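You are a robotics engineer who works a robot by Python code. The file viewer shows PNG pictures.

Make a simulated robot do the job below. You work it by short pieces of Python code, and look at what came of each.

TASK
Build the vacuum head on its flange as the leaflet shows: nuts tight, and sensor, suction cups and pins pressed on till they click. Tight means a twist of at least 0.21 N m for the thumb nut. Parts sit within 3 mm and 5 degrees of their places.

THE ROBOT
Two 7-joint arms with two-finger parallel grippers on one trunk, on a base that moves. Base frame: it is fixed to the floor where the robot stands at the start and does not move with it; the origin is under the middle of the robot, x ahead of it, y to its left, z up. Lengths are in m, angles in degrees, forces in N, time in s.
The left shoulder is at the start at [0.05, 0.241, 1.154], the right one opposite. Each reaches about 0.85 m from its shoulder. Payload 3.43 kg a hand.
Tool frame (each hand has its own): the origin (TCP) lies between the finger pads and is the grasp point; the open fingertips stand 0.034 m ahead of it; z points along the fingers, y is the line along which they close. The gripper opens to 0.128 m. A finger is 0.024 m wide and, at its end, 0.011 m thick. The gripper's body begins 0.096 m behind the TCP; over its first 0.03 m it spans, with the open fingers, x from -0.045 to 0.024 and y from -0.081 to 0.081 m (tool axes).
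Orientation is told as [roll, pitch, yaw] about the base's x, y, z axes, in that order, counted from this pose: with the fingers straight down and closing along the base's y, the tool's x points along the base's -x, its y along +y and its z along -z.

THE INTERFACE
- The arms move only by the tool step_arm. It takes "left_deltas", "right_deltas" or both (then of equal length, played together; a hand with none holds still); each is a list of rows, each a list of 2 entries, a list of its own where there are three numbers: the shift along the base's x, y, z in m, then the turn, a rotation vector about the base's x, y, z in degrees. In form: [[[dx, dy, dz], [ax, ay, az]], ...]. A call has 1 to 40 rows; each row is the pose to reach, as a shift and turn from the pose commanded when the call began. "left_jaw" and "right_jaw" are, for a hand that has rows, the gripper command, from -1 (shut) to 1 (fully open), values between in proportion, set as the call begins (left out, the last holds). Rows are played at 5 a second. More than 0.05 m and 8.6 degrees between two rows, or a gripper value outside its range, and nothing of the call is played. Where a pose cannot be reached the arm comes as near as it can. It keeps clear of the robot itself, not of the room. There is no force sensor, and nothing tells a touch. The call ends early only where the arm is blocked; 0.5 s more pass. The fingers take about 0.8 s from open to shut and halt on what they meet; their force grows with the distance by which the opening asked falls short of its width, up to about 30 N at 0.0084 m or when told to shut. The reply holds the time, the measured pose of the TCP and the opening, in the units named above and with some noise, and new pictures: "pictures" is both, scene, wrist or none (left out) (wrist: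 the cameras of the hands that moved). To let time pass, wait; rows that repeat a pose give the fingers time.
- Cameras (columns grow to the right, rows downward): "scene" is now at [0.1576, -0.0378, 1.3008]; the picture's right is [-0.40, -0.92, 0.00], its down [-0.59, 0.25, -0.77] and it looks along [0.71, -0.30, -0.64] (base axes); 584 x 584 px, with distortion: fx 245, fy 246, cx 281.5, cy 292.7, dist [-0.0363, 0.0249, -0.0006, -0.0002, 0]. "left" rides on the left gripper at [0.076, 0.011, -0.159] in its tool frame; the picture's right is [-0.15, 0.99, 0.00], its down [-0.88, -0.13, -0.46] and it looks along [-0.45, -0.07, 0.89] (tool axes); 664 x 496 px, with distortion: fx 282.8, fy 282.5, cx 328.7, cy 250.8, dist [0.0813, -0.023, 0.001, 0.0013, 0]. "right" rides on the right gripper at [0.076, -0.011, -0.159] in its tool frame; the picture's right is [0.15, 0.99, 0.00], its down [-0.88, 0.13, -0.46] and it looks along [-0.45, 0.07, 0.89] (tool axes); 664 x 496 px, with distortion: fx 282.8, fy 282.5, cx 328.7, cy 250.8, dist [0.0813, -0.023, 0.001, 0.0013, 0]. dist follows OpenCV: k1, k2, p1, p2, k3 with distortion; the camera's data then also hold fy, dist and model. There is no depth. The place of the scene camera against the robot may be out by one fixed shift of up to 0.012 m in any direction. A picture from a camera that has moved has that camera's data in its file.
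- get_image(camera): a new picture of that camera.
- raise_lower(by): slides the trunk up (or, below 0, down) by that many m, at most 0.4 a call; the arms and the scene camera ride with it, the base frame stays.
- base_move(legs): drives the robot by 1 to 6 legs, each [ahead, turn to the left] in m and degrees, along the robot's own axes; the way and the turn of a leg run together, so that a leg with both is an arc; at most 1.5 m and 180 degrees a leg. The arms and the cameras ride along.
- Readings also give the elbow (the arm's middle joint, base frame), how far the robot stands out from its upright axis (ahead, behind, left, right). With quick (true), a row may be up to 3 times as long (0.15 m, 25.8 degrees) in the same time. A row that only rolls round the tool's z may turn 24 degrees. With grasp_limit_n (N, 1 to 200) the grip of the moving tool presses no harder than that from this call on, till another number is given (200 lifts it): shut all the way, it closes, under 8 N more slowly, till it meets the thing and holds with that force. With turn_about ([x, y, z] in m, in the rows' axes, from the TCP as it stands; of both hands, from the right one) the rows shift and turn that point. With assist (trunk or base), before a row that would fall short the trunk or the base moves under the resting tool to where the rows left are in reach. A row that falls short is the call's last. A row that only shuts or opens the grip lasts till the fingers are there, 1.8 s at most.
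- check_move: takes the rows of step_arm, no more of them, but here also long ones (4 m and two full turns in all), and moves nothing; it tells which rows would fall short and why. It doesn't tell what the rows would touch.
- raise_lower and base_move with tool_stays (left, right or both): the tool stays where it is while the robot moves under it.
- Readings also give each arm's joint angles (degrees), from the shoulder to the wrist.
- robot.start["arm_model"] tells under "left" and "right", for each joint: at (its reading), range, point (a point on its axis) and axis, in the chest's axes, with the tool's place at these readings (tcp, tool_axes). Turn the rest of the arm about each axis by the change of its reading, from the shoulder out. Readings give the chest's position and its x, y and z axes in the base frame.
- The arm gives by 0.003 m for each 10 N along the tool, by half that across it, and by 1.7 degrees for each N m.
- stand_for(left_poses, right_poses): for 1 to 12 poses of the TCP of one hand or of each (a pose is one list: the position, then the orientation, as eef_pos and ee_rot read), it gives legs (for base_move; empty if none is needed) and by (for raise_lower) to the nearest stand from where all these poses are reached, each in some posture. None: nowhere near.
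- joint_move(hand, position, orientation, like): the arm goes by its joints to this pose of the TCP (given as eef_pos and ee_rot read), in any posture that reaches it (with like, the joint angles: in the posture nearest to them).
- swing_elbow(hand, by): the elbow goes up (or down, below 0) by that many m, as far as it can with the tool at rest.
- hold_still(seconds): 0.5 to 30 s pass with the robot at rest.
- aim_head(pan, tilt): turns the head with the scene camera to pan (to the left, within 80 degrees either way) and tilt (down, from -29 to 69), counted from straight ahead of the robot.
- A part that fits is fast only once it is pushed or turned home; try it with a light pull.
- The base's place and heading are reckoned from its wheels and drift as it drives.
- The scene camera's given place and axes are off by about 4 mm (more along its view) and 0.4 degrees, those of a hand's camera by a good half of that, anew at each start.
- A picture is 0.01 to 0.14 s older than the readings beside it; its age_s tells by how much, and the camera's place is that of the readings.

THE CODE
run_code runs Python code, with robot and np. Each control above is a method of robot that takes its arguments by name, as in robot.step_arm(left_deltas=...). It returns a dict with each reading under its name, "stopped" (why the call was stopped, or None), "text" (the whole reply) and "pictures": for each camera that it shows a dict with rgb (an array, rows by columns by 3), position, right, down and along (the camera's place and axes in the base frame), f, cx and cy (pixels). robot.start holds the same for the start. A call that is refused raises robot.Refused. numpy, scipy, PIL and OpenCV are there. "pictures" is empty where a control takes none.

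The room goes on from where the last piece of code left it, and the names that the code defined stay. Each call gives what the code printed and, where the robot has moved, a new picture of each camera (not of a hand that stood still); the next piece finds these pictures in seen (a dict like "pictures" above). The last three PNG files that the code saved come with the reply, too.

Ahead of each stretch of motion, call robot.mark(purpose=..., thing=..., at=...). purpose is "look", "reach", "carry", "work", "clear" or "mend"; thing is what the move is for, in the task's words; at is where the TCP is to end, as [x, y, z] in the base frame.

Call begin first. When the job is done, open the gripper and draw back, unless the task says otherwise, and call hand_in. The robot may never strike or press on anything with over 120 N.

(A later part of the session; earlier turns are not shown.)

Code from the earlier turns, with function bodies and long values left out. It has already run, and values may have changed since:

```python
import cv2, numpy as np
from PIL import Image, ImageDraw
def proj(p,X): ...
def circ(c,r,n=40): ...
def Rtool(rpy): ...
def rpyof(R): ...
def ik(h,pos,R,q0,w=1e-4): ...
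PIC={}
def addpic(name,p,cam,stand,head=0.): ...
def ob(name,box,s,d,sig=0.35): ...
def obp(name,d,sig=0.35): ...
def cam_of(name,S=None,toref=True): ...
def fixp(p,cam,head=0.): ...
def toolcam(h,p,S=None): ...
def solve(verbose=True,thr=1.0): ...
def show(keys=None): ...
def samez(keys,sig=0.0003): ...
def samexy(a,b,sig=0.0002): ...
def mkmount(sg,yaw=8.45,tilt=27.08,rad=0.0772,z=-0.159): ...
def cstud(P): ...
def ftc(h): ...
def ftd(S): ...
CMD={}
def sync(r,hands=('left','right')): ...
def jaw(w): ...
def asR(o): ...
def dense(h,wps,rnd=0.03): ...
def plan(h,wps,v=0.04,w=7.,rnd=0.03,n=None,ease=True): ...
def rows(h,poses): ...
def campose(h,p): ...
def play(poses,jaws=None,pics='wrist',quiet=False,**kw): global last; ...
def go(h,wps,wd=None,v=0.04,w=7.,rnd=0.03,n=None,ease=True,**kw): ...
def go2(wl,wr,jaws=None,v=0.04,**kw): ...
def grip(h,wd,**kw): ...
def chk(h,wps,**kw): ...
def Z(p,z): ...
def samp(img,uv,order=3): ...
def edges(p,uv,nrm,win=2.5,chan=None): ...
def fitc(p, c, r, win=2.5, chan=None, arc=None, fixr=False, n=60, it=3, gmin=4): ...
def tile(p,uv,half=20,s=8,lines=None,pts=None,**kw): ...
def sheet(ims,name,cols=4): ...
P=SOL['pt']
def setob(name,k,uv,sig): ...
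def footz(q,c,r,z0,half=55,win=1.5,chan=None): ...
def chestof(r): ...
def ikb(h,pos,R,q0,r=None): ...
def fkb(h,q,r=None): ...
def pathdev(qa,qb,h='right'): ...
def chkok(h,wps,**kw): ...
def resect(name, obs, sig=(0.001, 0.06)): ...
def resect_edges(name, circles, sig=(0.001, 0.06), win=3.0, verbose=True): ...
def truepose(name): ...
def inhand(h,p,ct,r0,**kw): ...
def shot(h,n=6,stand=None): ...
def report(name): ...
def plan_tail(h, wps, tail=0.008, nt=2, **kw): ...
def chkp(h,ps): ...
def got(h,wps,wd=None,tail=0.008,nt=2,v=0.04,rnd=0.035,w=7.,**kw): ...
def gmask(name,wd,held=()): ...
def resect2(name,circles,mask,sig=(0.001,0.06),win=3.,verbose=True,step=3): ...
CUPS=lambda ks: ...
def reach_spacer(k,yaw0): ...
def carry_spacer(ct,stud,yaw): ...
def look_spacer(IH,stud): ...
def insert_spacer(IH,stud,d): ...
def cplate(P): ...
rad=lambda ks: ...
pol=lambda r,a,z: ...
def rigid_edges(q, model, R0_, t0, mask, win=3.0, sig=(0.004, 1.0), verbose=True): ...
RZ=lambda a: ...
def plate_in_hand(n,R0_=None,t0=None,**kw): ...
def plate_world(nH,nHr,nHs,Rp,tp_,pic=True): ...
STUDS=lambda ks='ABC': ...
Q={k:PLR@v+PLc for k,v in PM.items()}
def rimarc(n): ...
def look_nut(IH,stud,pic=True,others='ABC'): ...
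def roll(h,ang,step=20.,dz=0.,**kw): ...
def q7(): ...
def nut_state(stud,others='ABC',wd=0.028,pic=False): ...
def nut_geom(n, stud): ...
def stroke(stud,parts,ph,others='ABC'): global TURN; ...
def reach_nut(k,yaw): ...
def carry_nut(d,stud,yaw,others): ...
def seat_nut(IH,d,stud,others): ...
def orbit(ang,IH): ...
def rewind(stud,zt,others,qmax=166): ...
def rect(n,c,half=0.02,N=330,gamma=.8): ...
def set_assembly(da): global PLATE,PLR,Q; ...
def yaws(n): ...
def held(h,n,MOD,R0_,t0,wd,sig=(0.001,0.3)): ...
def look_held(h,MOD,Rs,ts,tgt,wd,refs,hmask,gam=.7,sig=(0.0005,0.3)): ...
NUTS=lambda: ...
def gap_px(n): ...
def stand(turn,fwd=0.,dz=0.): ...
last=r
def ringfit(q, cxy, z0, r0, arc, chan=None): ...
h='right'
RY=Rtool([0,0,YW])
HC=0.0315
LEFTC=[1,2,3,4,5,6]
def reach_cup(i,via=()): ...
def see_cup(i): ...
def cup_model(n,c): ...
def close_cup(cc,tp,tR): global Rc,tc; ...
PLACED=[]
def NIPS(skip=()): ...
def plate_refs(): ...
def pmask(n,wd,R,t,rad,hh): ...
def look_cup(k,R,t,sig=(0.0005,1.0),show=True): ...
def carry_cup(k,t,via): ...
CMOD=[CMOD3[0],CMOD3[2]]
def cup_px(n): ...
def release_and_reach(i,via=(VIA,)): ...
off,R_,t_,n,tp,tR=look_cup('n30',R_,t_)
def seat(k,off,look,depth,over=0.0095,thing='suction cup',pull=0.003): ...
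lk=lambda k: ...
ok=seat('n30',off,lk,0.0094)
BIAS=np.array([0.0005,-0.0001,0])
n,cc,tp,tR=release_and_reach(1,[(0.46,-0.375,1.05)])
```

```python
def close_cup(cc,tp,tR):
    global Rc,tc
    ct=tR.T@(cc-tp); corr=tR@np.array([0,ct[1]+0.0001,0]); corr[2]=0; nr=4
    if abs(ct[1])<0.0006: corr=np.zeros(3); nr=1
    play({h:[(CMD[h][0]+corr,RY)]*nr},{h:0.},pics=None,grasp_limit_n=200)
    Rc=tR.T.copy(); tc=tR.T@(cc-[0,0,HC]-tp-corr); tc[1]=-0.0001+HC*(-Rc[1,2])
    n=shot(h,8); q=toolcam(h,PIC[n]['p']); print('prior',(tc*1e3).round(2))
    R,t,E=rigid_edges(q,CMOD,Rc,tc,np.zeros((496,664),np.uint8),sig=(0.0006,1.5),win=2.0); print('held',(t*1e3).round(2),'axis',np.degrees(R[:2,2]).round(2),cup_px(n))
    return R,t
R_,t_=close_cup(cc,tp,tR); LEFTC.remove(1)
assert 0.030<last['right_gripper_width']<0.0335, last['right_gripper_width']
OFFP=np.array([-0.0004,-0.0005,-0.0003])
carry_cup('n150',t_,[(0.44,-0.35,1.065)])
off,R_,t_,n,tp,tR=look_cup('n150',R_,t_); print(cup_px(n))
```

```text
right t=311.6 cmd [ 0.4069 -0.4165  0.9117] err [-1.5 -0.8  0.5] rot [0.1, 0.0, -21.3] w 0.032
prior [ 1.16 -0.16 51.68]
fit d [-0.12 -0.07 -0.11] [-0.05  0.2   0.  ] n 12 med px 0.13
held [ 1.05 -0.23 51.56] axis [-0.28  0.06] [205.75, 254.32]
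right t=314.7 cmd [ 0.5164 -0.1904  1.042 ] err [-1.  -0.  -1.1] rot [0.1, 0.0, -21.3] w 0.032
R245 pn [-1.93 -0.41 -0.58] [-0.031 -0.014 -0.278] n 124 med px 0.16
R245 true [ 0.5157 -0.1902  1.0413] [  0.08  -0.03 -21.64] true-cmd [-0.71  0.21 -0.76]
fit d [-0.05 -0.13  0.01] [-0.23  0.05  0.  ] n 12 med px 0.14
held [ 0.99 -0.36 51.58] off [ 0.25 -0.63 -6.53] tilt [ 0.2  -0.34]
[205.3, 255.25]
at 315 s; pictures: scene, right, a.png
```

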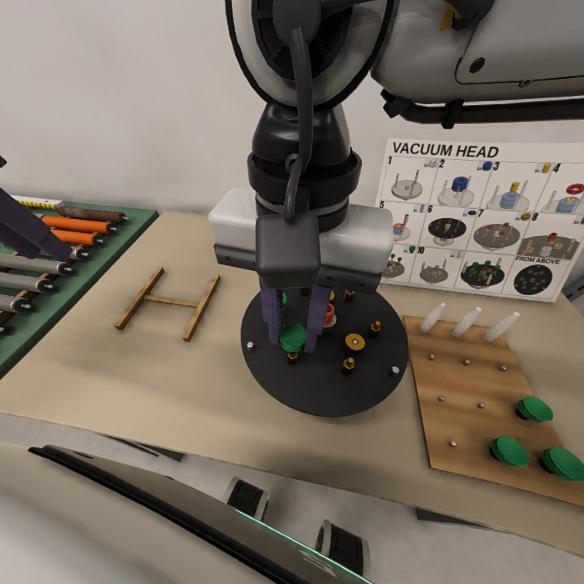

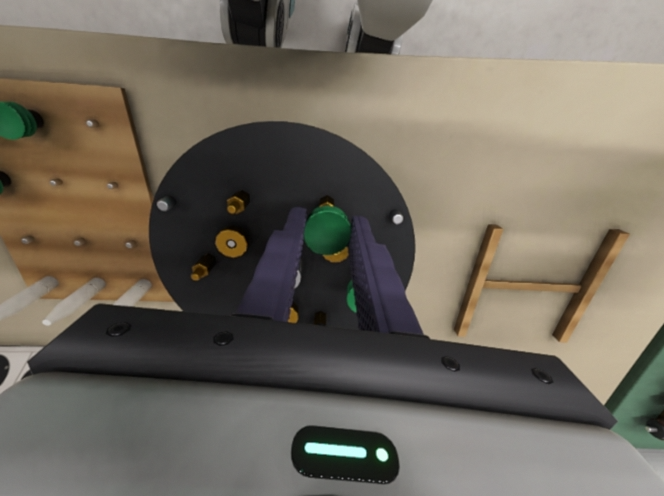

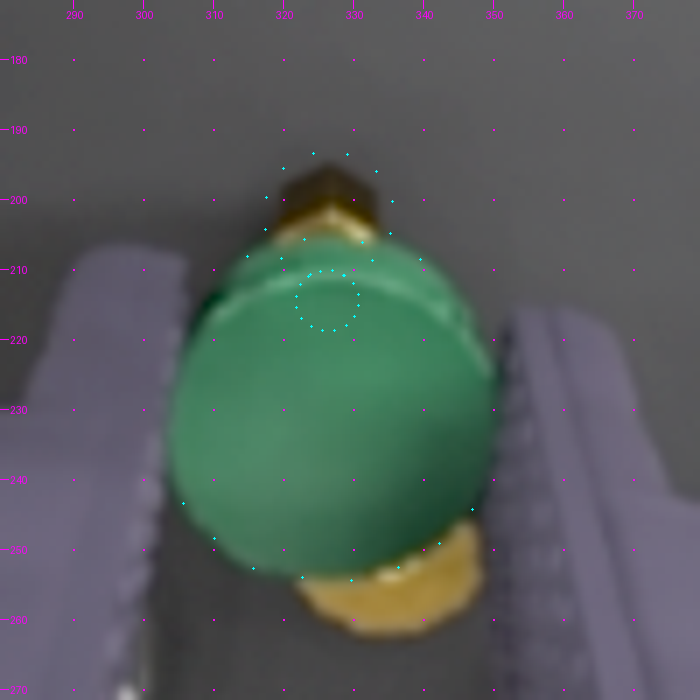

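```python
ok=seat('n150',off,lk,0.0090); print(ok)
```

```text
R246 pn [-0.34 -0.01 -1.71] [ 0.149  0.038 -0.28 ] n 136 med px 0.19
R246 true [ 0.5152 -0.1908  1.0256] [  0.27  -0.07 -21.65] true-cmd [-0.96  0.09  8.63]
fit d [-0.03 -0.18 -0.28] [-0.49  0.27  0.  ] n 12 med px 0.16
held [ 1.14 -0.34 51.39] off [ 0.78 -0.2   8.93] tilt [ 0.02 -0.69]
engaged 8.93 force 29.8
R247 pn [-0.1  -0.57 -1.83] [ 0.045  0.074 -0.273] n 134 med px 0.18
R247 true [ 0.5152 -0.1908  1.0257] [  0.21  -0.03 -21.58] true-cmd [-0.97  0.09 -2.98]
fit d [-0.01 -0.16 -0.24] [-0.4   0.15  0.  ] n 12 med px 0.27
held [ 1.16 -0.33 51.43] off [ 0.86 -0.18  8.94] tilt [ 0.   -0.53]
engaged 8.94 pull 8.9 hand rose 0.02
True
at 317 s; pictures: scene, right, a.png
```

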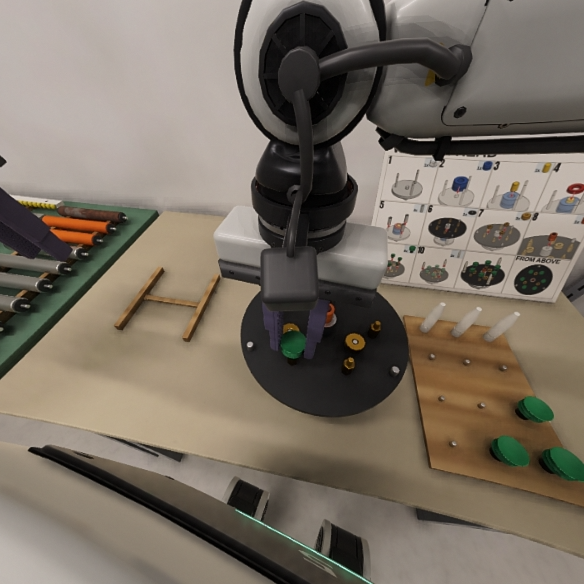

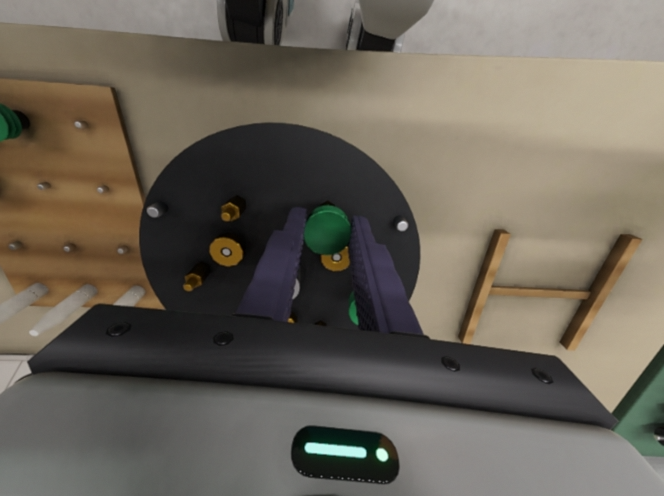

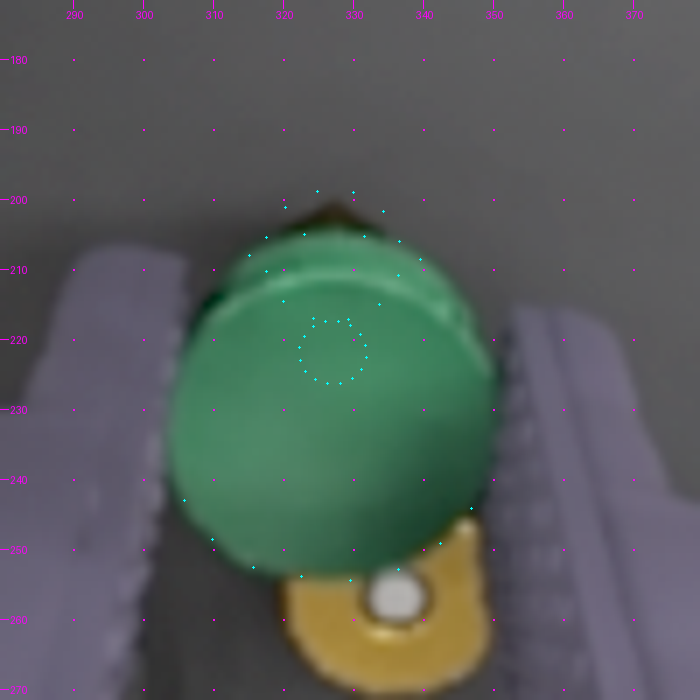

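```python
PLACED.append('n150'); OFFB=np.array([-0.0010,-0.0008,-0.0002])
n,cc,tp,tR=release_and_reach(6,[(0.47,-0.38,1.055)])
```

```text
right t=321.5 cmd [ 0.4367 -0.5506  0.9117] err [-1.9  0.7 -0.4] rot [0.2, 0.1, -21.3] w 0.0501
R248 pn [-0.49 -1.11 -1.39] [-0.085  0.004  0.015] n 42 med px 0.15
R248 true [ 0.4354 -0.5511  0.912 ] [  0.11   0.11 -21.41] true-cmd [-1.28 -0.57  0.29]
cup in tool [ 0.02 -0.1  20.63] r 16.94 rms 0.12 world d [-0.35  0.2   0.  ]
at 322 s; pictures: scene, right, a.png
```

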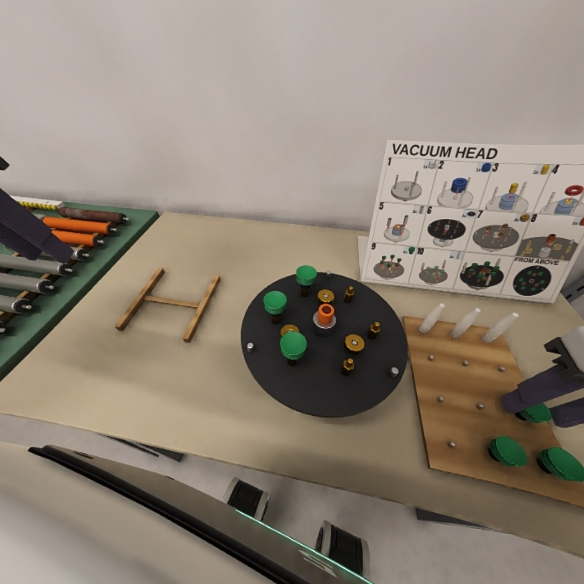

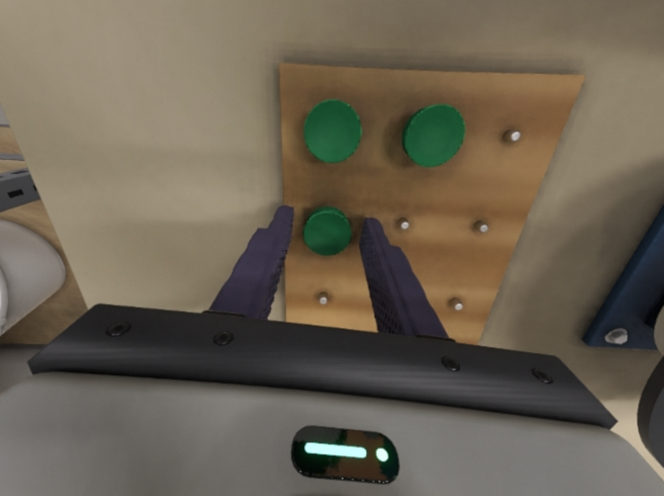

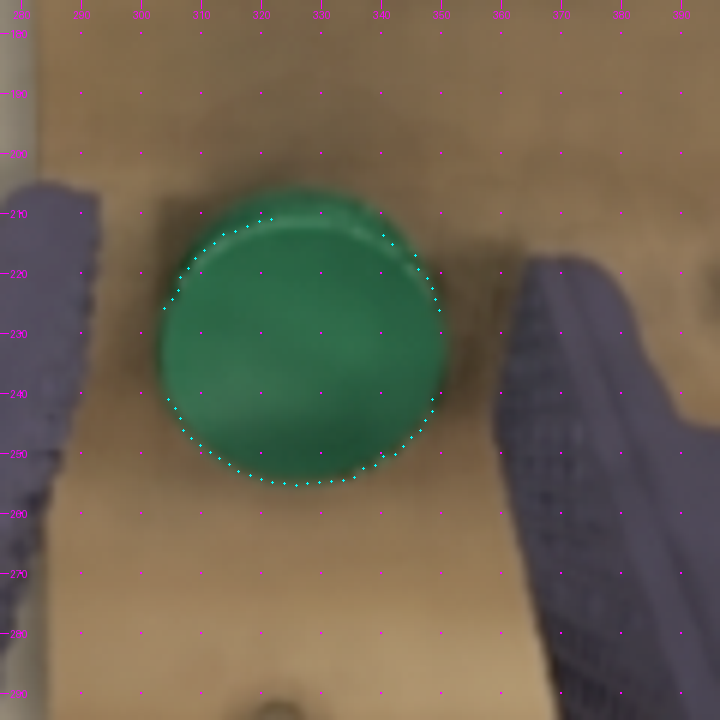

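```python
R_,t_=close_cup(cc,tp,tR); LEFTC.remove(6)
assert 0.030<last['right_gripper_width']<0.0335, last['right_gripper_width']
OFFP=np.array([-0.0002,-0.0005,-0.0003])
carry_cup('n330',t_,[(0.535,-0.415,1.06)])
off,R_,t_,n,tp,tR=look_cup('n330',R_,t_); print(cup_px(n))
```

```text
right t=322.7 cmd [ 0.4367 -0.5506  0.9117] err [-1.9  0.7 -0.3] rot [0.1, 0.1, -21.3] w 0.0321
prior [-0.04 -0.16 52.13]
fit d [-0.   -0.01  0.09] [-0.12 -0.27 -0.  ] n 12 med px 0.09
held [-0.05 -0.17 52.22] axis [ 0.38 -0.01] [206.93, 254.67]
right t=326.0 cmd [ 0.6203 -0.3006  1.0427] err [-2.1 -0.8  0.4] rot [0.1, 0.1, -21.4] w 0.0321
R250 pn [-1.24 -0.15 -0.71] [ 0.185 -0.081 -0.257] n 157 med px 0.15
R250 true [ 0.6197 -0.3027  1.0432] [  0.28   0.05 -21.71] true-cmd [-0.63 -2.08  0.5 ]
fit d [-0.08 -0.19 -0.12] [-0.33  0.16 -0.  ] n 12 med px 0.15
held [-0.13 -0.35 52.1 ] off [ 0.37  1.53 -7.92] tilt [-0.39 -0.51]
[205.93, 254.51]
at 326 s; pictures: scene, right, a.png
```

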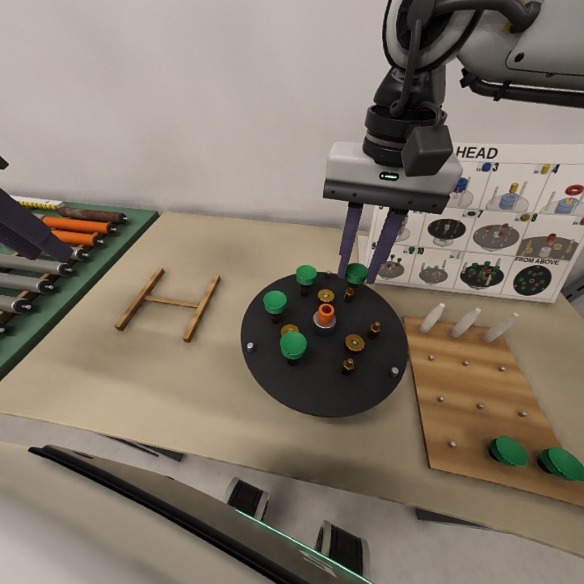

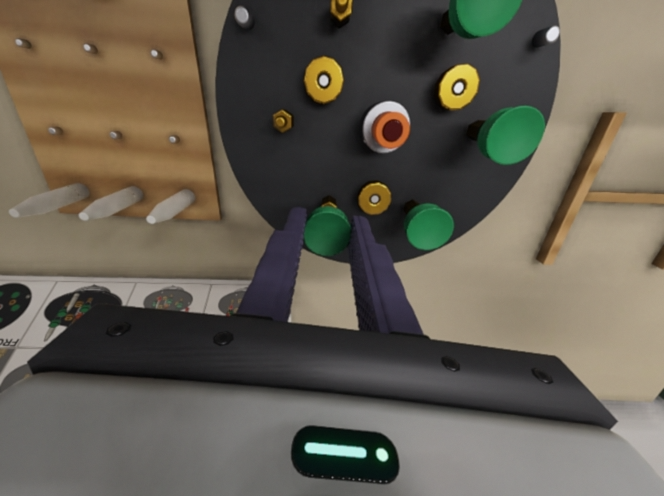

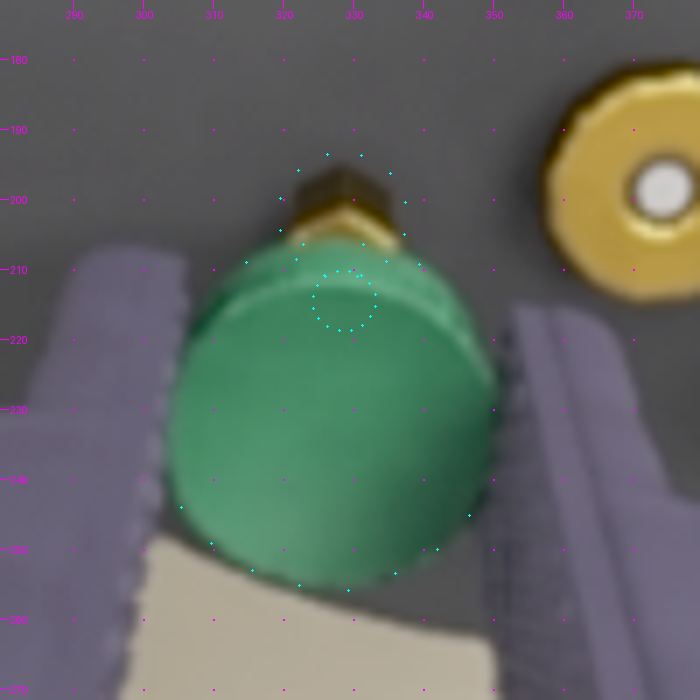

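```python
ok=seat('n330',off,lk,0.0090); print(ok)
```

```text
R251 pn [-0.59 -0.16 -1.03] [ 0.122 -0.043 -0.385] n 138 med px 0.13
R251 true [ 0.6191 -0.3013  1.026 ] [  0.34  -0.51 -21.81] true-cmd [-1.1  -2.27  9.76]
fit d [ 0.27 -0.23 -0.45] [-0.47 -0.02 -0.  ] n 12 med px 0.27
held [ 0.23 -0.39 51.68] off [0.83 0.13 8.82] tilt [-0.85 -0.42]
engaged 8.82 force 33.5
R252 pn [-1.22 -1.01 -0.56] [ 0.147  0.096 -0.361] n 141 med px 0.11
R252 true [ 0.6194 -0.3013  1.0261] [  0.21   0.07 -21.78] true-cmd [-0.75 -2.3  -2.95]
fit d [ 0.19 -0.16 -0.39] [-0.37  0.03 -0.  ] n 12 med px 0.18
held [ 0.14 -0.32 51.74] off [0.91 0.04 8.83] tilt [-0.18 -0.44]
engaged 8.83 pull 8.8 hand rose 0.05
True
at 329 s; pictures: scene, right, a.png
```

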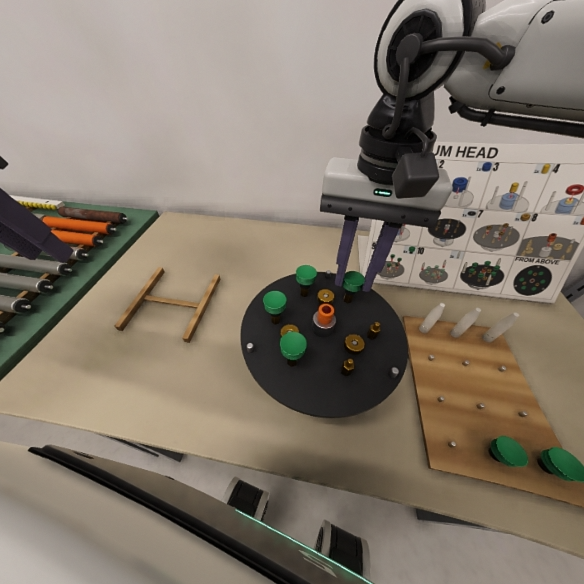

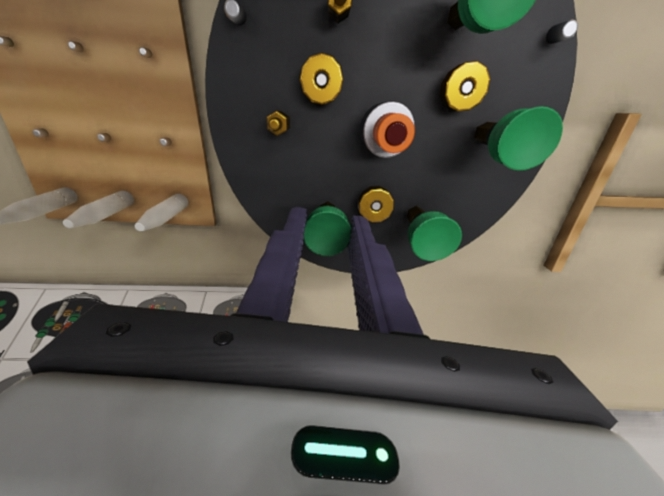

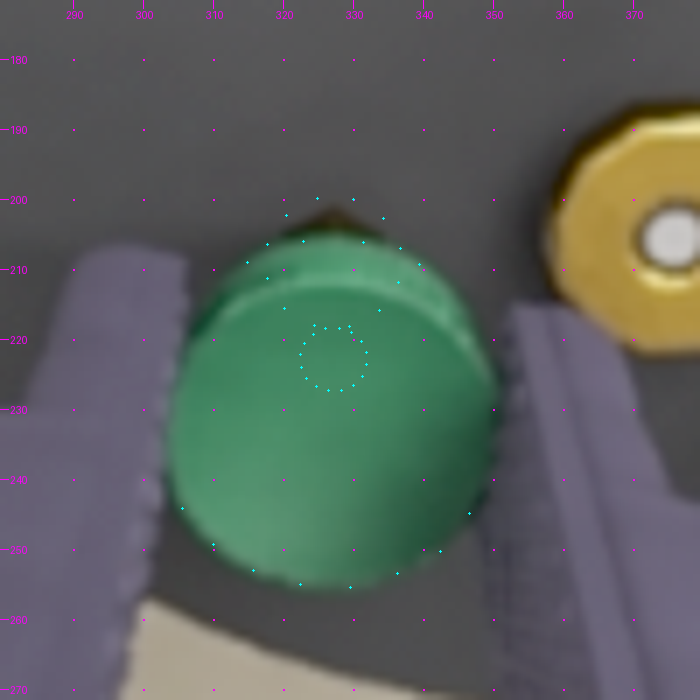

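```python
PLACED.append('n330'); OFFB=np.array([-0.0010,-0.0010,-0.0000])
n,cc,tp,tR=release_and_reach(2,[(0.50,-0.395,1.045)])
```

```text
right t=332.9 cmd [ 0.3903 -0.4749  0.9115] err [-3.   0.3 -1. ] rot [-0.1, 0.0, -20.9] w 0.05
R253 pn [-2.19 -0.9  -0.51] [ 0.12  -0.065  0.03 ] n 25 med px 0.23
R253 true [ 0.3882 -0.4757  0.9118] [  0.14   0.04 -20.83] true-cmd [-2.08 -0.8   0.26]
cup in tool [-0.5   0.17 20.41] r 16.99 rms 0.18 world d [-0.55  0.22  0.  ]
at 333 s; pictures: scene, right, a.png
```

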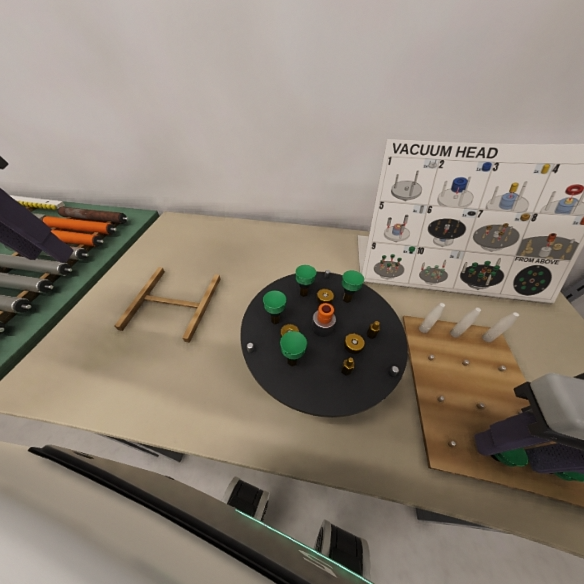

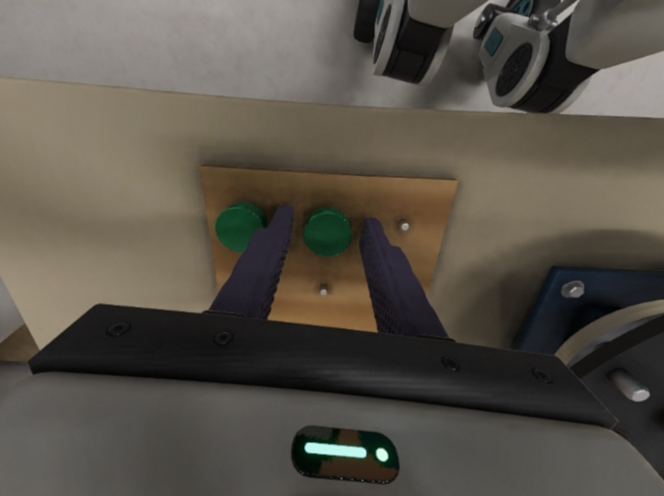

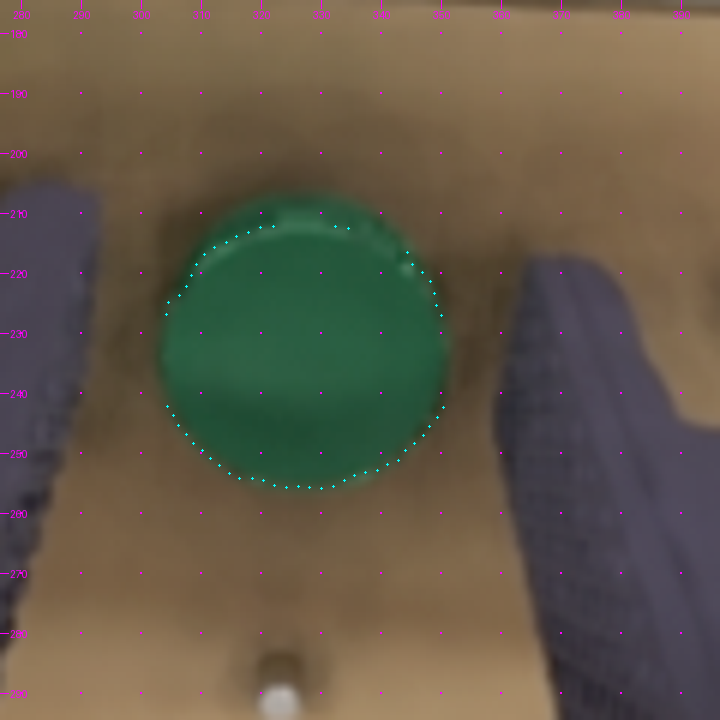

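```python
R_,t_=close_cup(cc,tp,tR); LEFTC.remove(2)
assert 0.030<last['right_gripper_width']<0.0335, last['right_gripper_width']
OFFP=np.array([-0.0003,-0.0006,-0.0003])
def carry_cup(k,t,via,zc=1.075):
    p0=CMD[h][0].copy(); g=Q[k]+[0,0,0.007]-RY@t-OFFP
    robot.mark(purpose='carry',thing='suction cup',at=[float(x) for x in g-[0,0,0.016]])
    got(h,[(Z(p0,0.965),RY)]+[(np.array(v),RY) for v in via]+[(Z(g,zc),RY),(g,RY)],tail=0.008,nt=2,v=0.04,rnd=0.025,pics=None)
carry_cup('n210',t_,[(0.44,-0.375,1.055)],zc=1.07)
off,R_,t_,n,tp,tR=look_cup('n210',R_,t_); print(cup_px(n))
```

```text
right t=334.0 cmd [ 0.3903 -0.4749  0.9115] err [-1.   1.  -0.3] rot [-0.1, 0.0, -20.9] w 0.0321
prior [-0.53 -0.18 51.91]
fit d [ 0.33 -0.04 -0.06] [ 0.08 -0.64  0.  ] n 12 med px 0.11
held [-0.2  -0.22 51.85] axis [0.68 0.22] [206.54, 255.07]
right t=337.1 cmd [ 0.4935 -0.263   1.0423] err [-0.8 -0.3  0.4] rot [-0.1, 0.0, -20.9] w 0.0321
R255 pn [-1.03  0.36 -0.51] [ 0.127  0.068 -0.746] n 111 med px 0.17
R255 true [ 0.4921 -0.2632  1.0429] [  0.18   0.11 -21.66] true-cmd [-1.43 -0.21  0.55]
fit d [-0.03  0.16 -0.15] [0.21 0.18 0.01] n 12 med px 0.2
held [-0.23 -0.06 51.7 ] off [ 1.08 -0.71 -8.  ] tilt [-0.27  0.38]
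[206.09, 255.94]
at 337 s; pictures: scene, right, a.png
```

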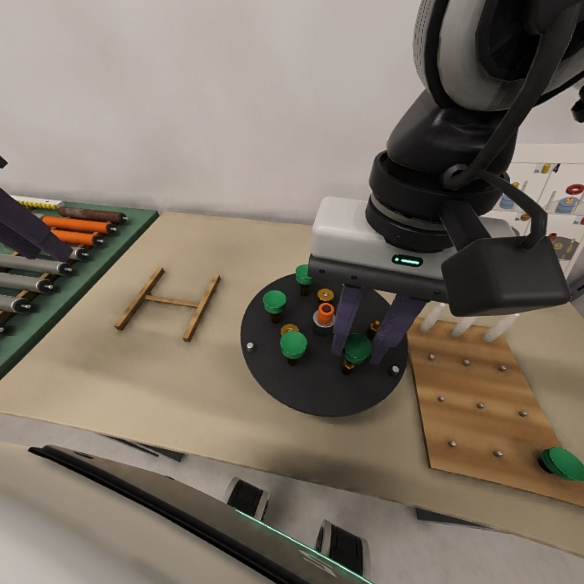

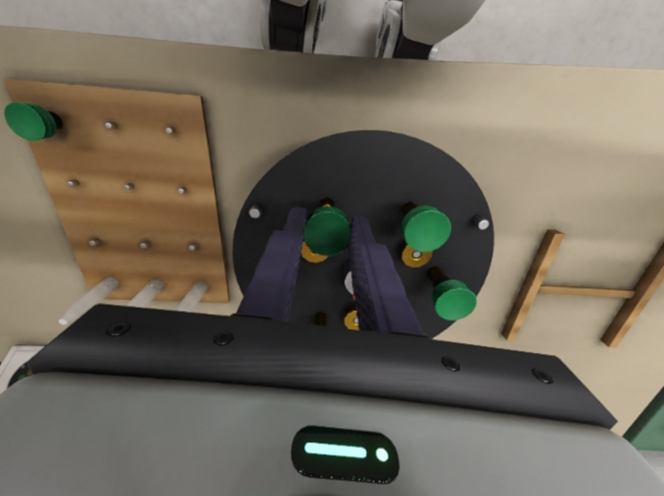

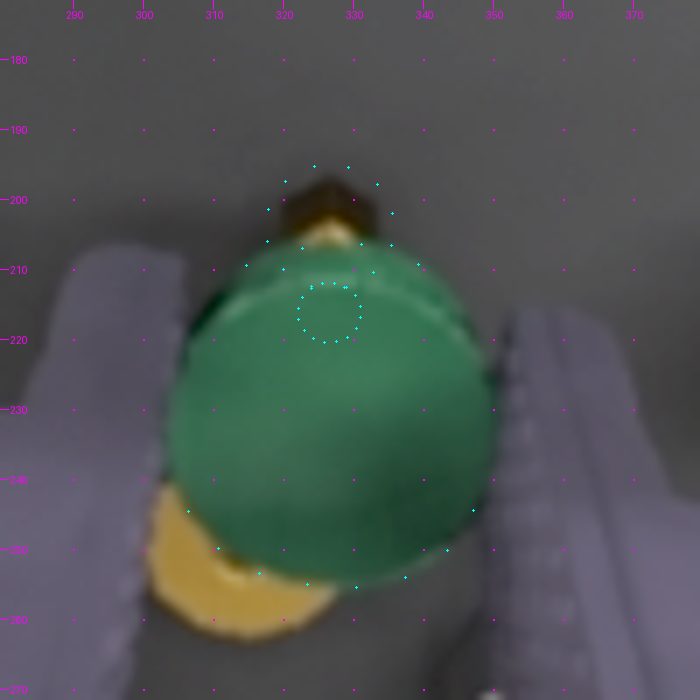

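```python
ok=seat('n210',off,lk,0.0090); print(ok)
```

```text
R256 pn [ 0.27  0.49 -0.22] [ 0.219  0.28  -0.703] n 114 med px 0.18
R256 true [ 0.4932 -0.2638  1.0249] [  0.14  -0.01 -21.67] true-cmd [-0.93 -0.19  9.09]
fit d [ 0.54  0.02 -0.24] [ 0.03 -0.56 -0.  ] n 12 med px 0.21
held [ 0.01 -0.16 51.66] off [ 0.17 -0.04  9.93] tilt [-0.56  0.25]
engaged 9.93 force 31.3
R257 pn [-0.79  1.16 -0.55] [ 0.198  0.012 -0.615] n 116 med px 0.18
R257 true [ 0.4933 -0.264   1.0249] [  0.27   0.07 -21.66] true-cmd [-0.85 -0.39 -2.99]
fit d [ 0.54 -0.01 -0.26] [-0.   -0.52 -0.  ] n 12 med px 0.18
held [ 0.01 -0.18 51.64] off [0.11 0.05 9.9 ] tilt [-0.51  0.05]
engaged 9.9 pull 9.0 hand rose 0.01
True
at 340 s; pictures: scene, right, a.png
```

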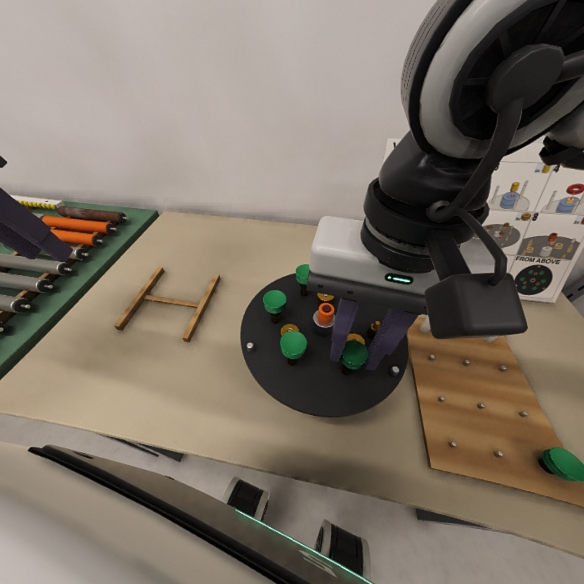

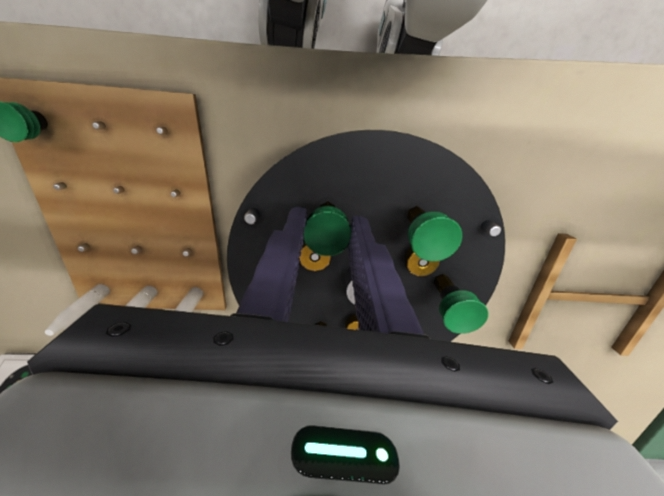

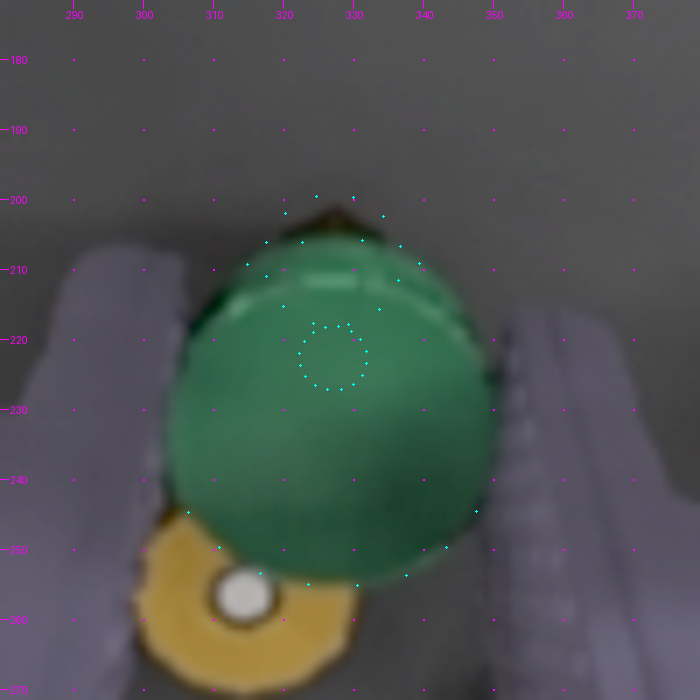

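```python
PLACED.append('n210'); OFFB=np.array([-0.0016,-0.0007,0.0001])
n,cc,tp,tR=release_and_reach(3,[(0.44,-0.385,1.045)])
```

```text
right t=343.7 cmd [ 0.3747 -0.533   0.9114] err [-1.9  0.6 -0.1] rot [0.1, -0.1, -21.0] w 0.0504
R258 pn [ 1.54 -1.23 -0.81] [-0.016 -0.025 -0.007] n 14 med px 0.12
R258 true [ 0.3737 -0.5341  0.9103] [ -0.04  -0.08 -21.05] true-cmd [-1.04 -1.09 -1.11]
cup in tool [ 0.83  0.24 18.98] r 16.88 rms 0.14 world d [-0.1   0.11  0.  ]
at 344 s; pictures: scene, right, a.png
```

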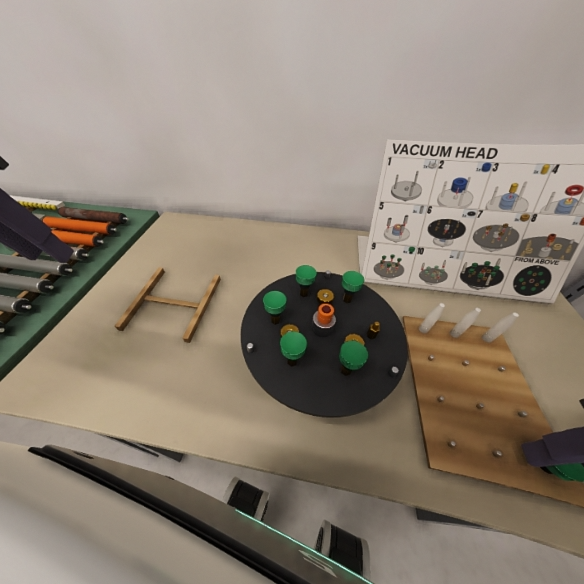

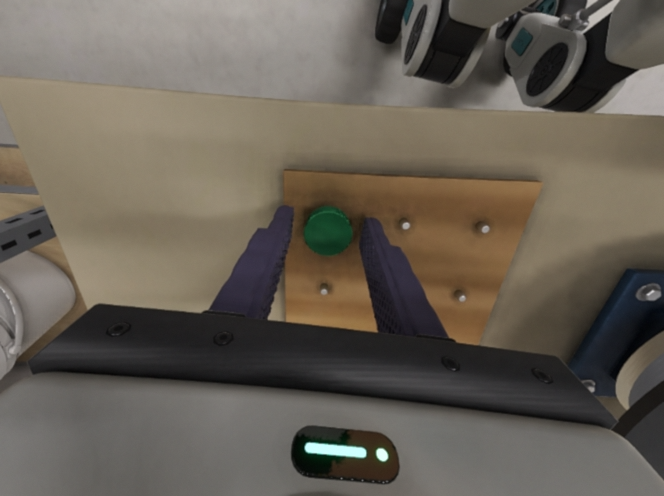

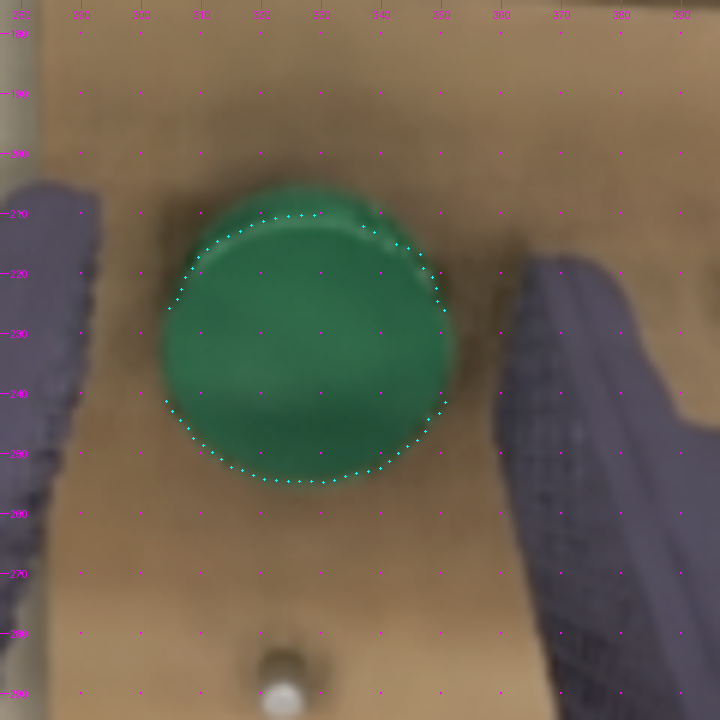

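```python
tp=tp+tR@np.array([0.00028,0,-0.0007])
R_,t_=close_cup(cc,tp,tR); LEFTC.remove(3)
assert 0.030<last['right_gripper_width']<0.0335, last['right_gripper_width']
OFFP=np.array([-0.0005,-0.0010,0.0])
carry_cup('n270',t_,[(0.475,-0.41,1.055)],zc=1.07)
off,R_,t_,n,tp,tR=look_cup('n270',R_,t_); print(cup_px(n))
```

```text
right t=344.7 cmd [ 0.3747 -0.533   0.9114] err [-2.2 -0.4 -0.8] rot [0.0, -0.1, -21.0] w 0.0319
prior [ 0.59 -0.08 51.18]
fit d [ 0.12 -0.04  0.05] [-0.17 -0.47  0.  ] n 12 med px 0.15
held [ 0.71 -0.11 51.23] axis [ 0.38 -0.21] [206.03, 254.5]
right t=347.8 cmd [ 0.5471 -0.3183  1.0414] err [-0.6 -0.9 -0.7] rot [0.0, -0.1, -21.0] w 0.0319
R260 pn [-0.5  -0.72 -1.26] [ 0.157  0.053 -0.675] n 158 med px 0.1
R260 true [ 0.5455 -0.3191  1.0413] [  0.11  -0.01 -21.64] true-cmd [-1.64 -0.75 -0.13]
fit d [-0.13 -0.08 -0.12] [-0.16  0.17 -0.  ] n 12 med px 0.24
held [ 0.59 -0.2  51.11] off [ 1.   -0.23 -6.99] tilt [-0.39 -0.38]
[205.55, 254.58]
at 348 s; pictures: scene, right, a.png
```

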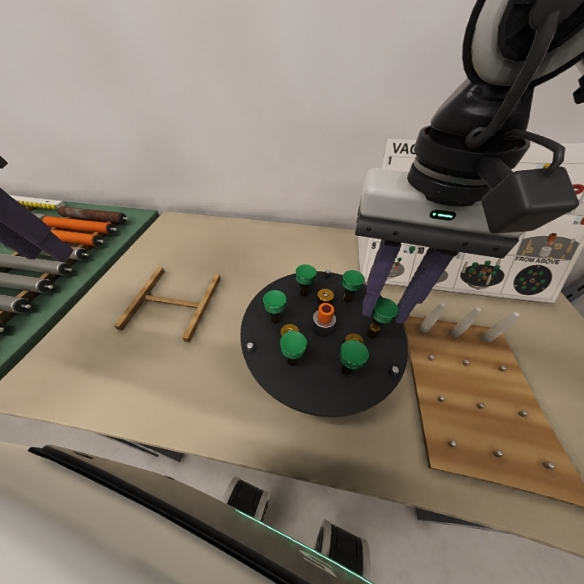

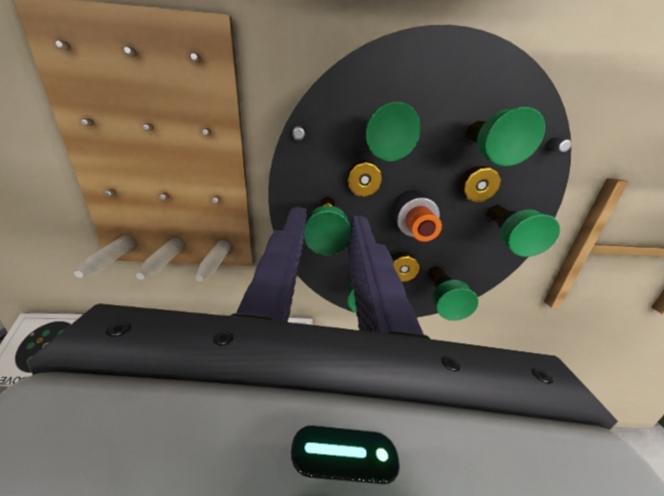

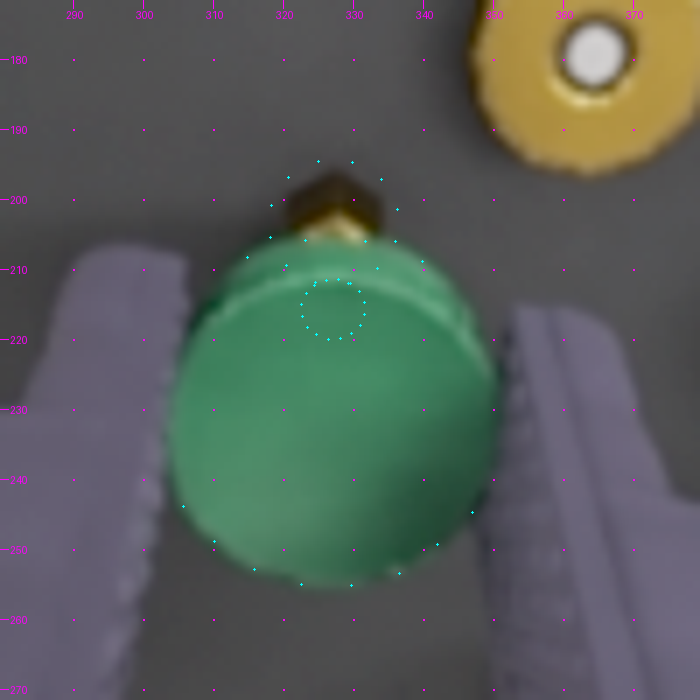

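```python
ok=seat('n270',off,lk,0.0090); print(ok)
ims=[]
for n_,k in (('R250','pin1'),('R252','pin1'),('R260','pin1'),('R260','pin2'),('R240','pin1'),('R260','pin3')):
    q=cam_of(n_); c=P[k]-[0,0,.041]; uv=proj(q,c[None])[0]
    L=[proj(q,circ(P[k]-[0,0,z],r,12)) for z,r in ((0,.0035),(0.08,.0075))]
    im=tile(q,uv,45,7,grid=0,gamma=1.6,pts=proj(q,np.array([P[k]-[0,0,z] for z in np.arange(0,.09,.01)])),lines=L); ImageDraw.Draw(im).text((5,5),n_+k,fill=(255,0,255)); ims.append(im)
sheet(ims,'b.png',cols=3)
```

```text
R261 pn [-0.59  0.63  0.1 ] [ 0.136  0.002 -0.63 ] n 155 med px 0.14
R261 true [ 0.5459 -0.3191  1.0253] [  0.08  -0.43 -21.7 ] true-cmd [-1.68 -0.65  9.38]
fit d [ 0.35 -0.16 -0.4 ] [-0.35 -0.19  0.  ] n 12 med px 0.32
held [ 0.95 -0.23 50.78] off [ 0.56 -0.14  8.66] tilt [-0.68 -0.25]
engaged 8.66 force 32.3
R262 pn [-1.88  0.13 -1.08] [ 0.134 -0.049 -0.642] n 155 med px 0.12
R262 true [ 0.5462 -0.3192  1.0254] [  0.05   0.02 -21.68] true-cmd [-1.47 -0.74 -2.9 ]
fit d [ 0.37 -0.17 -0.36] [-0.4  -0.26  0.  ] n 12 med px 0.21
held [ 0.97 -0.24 50.83] off [ 0.75 -0.16  8.59] tilt [-0.32 -0.41]
engaged 8.59 pull 8.7 hand rose 0.1
True
at 351 s; pictures: scene, right, a.png, b.png
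```

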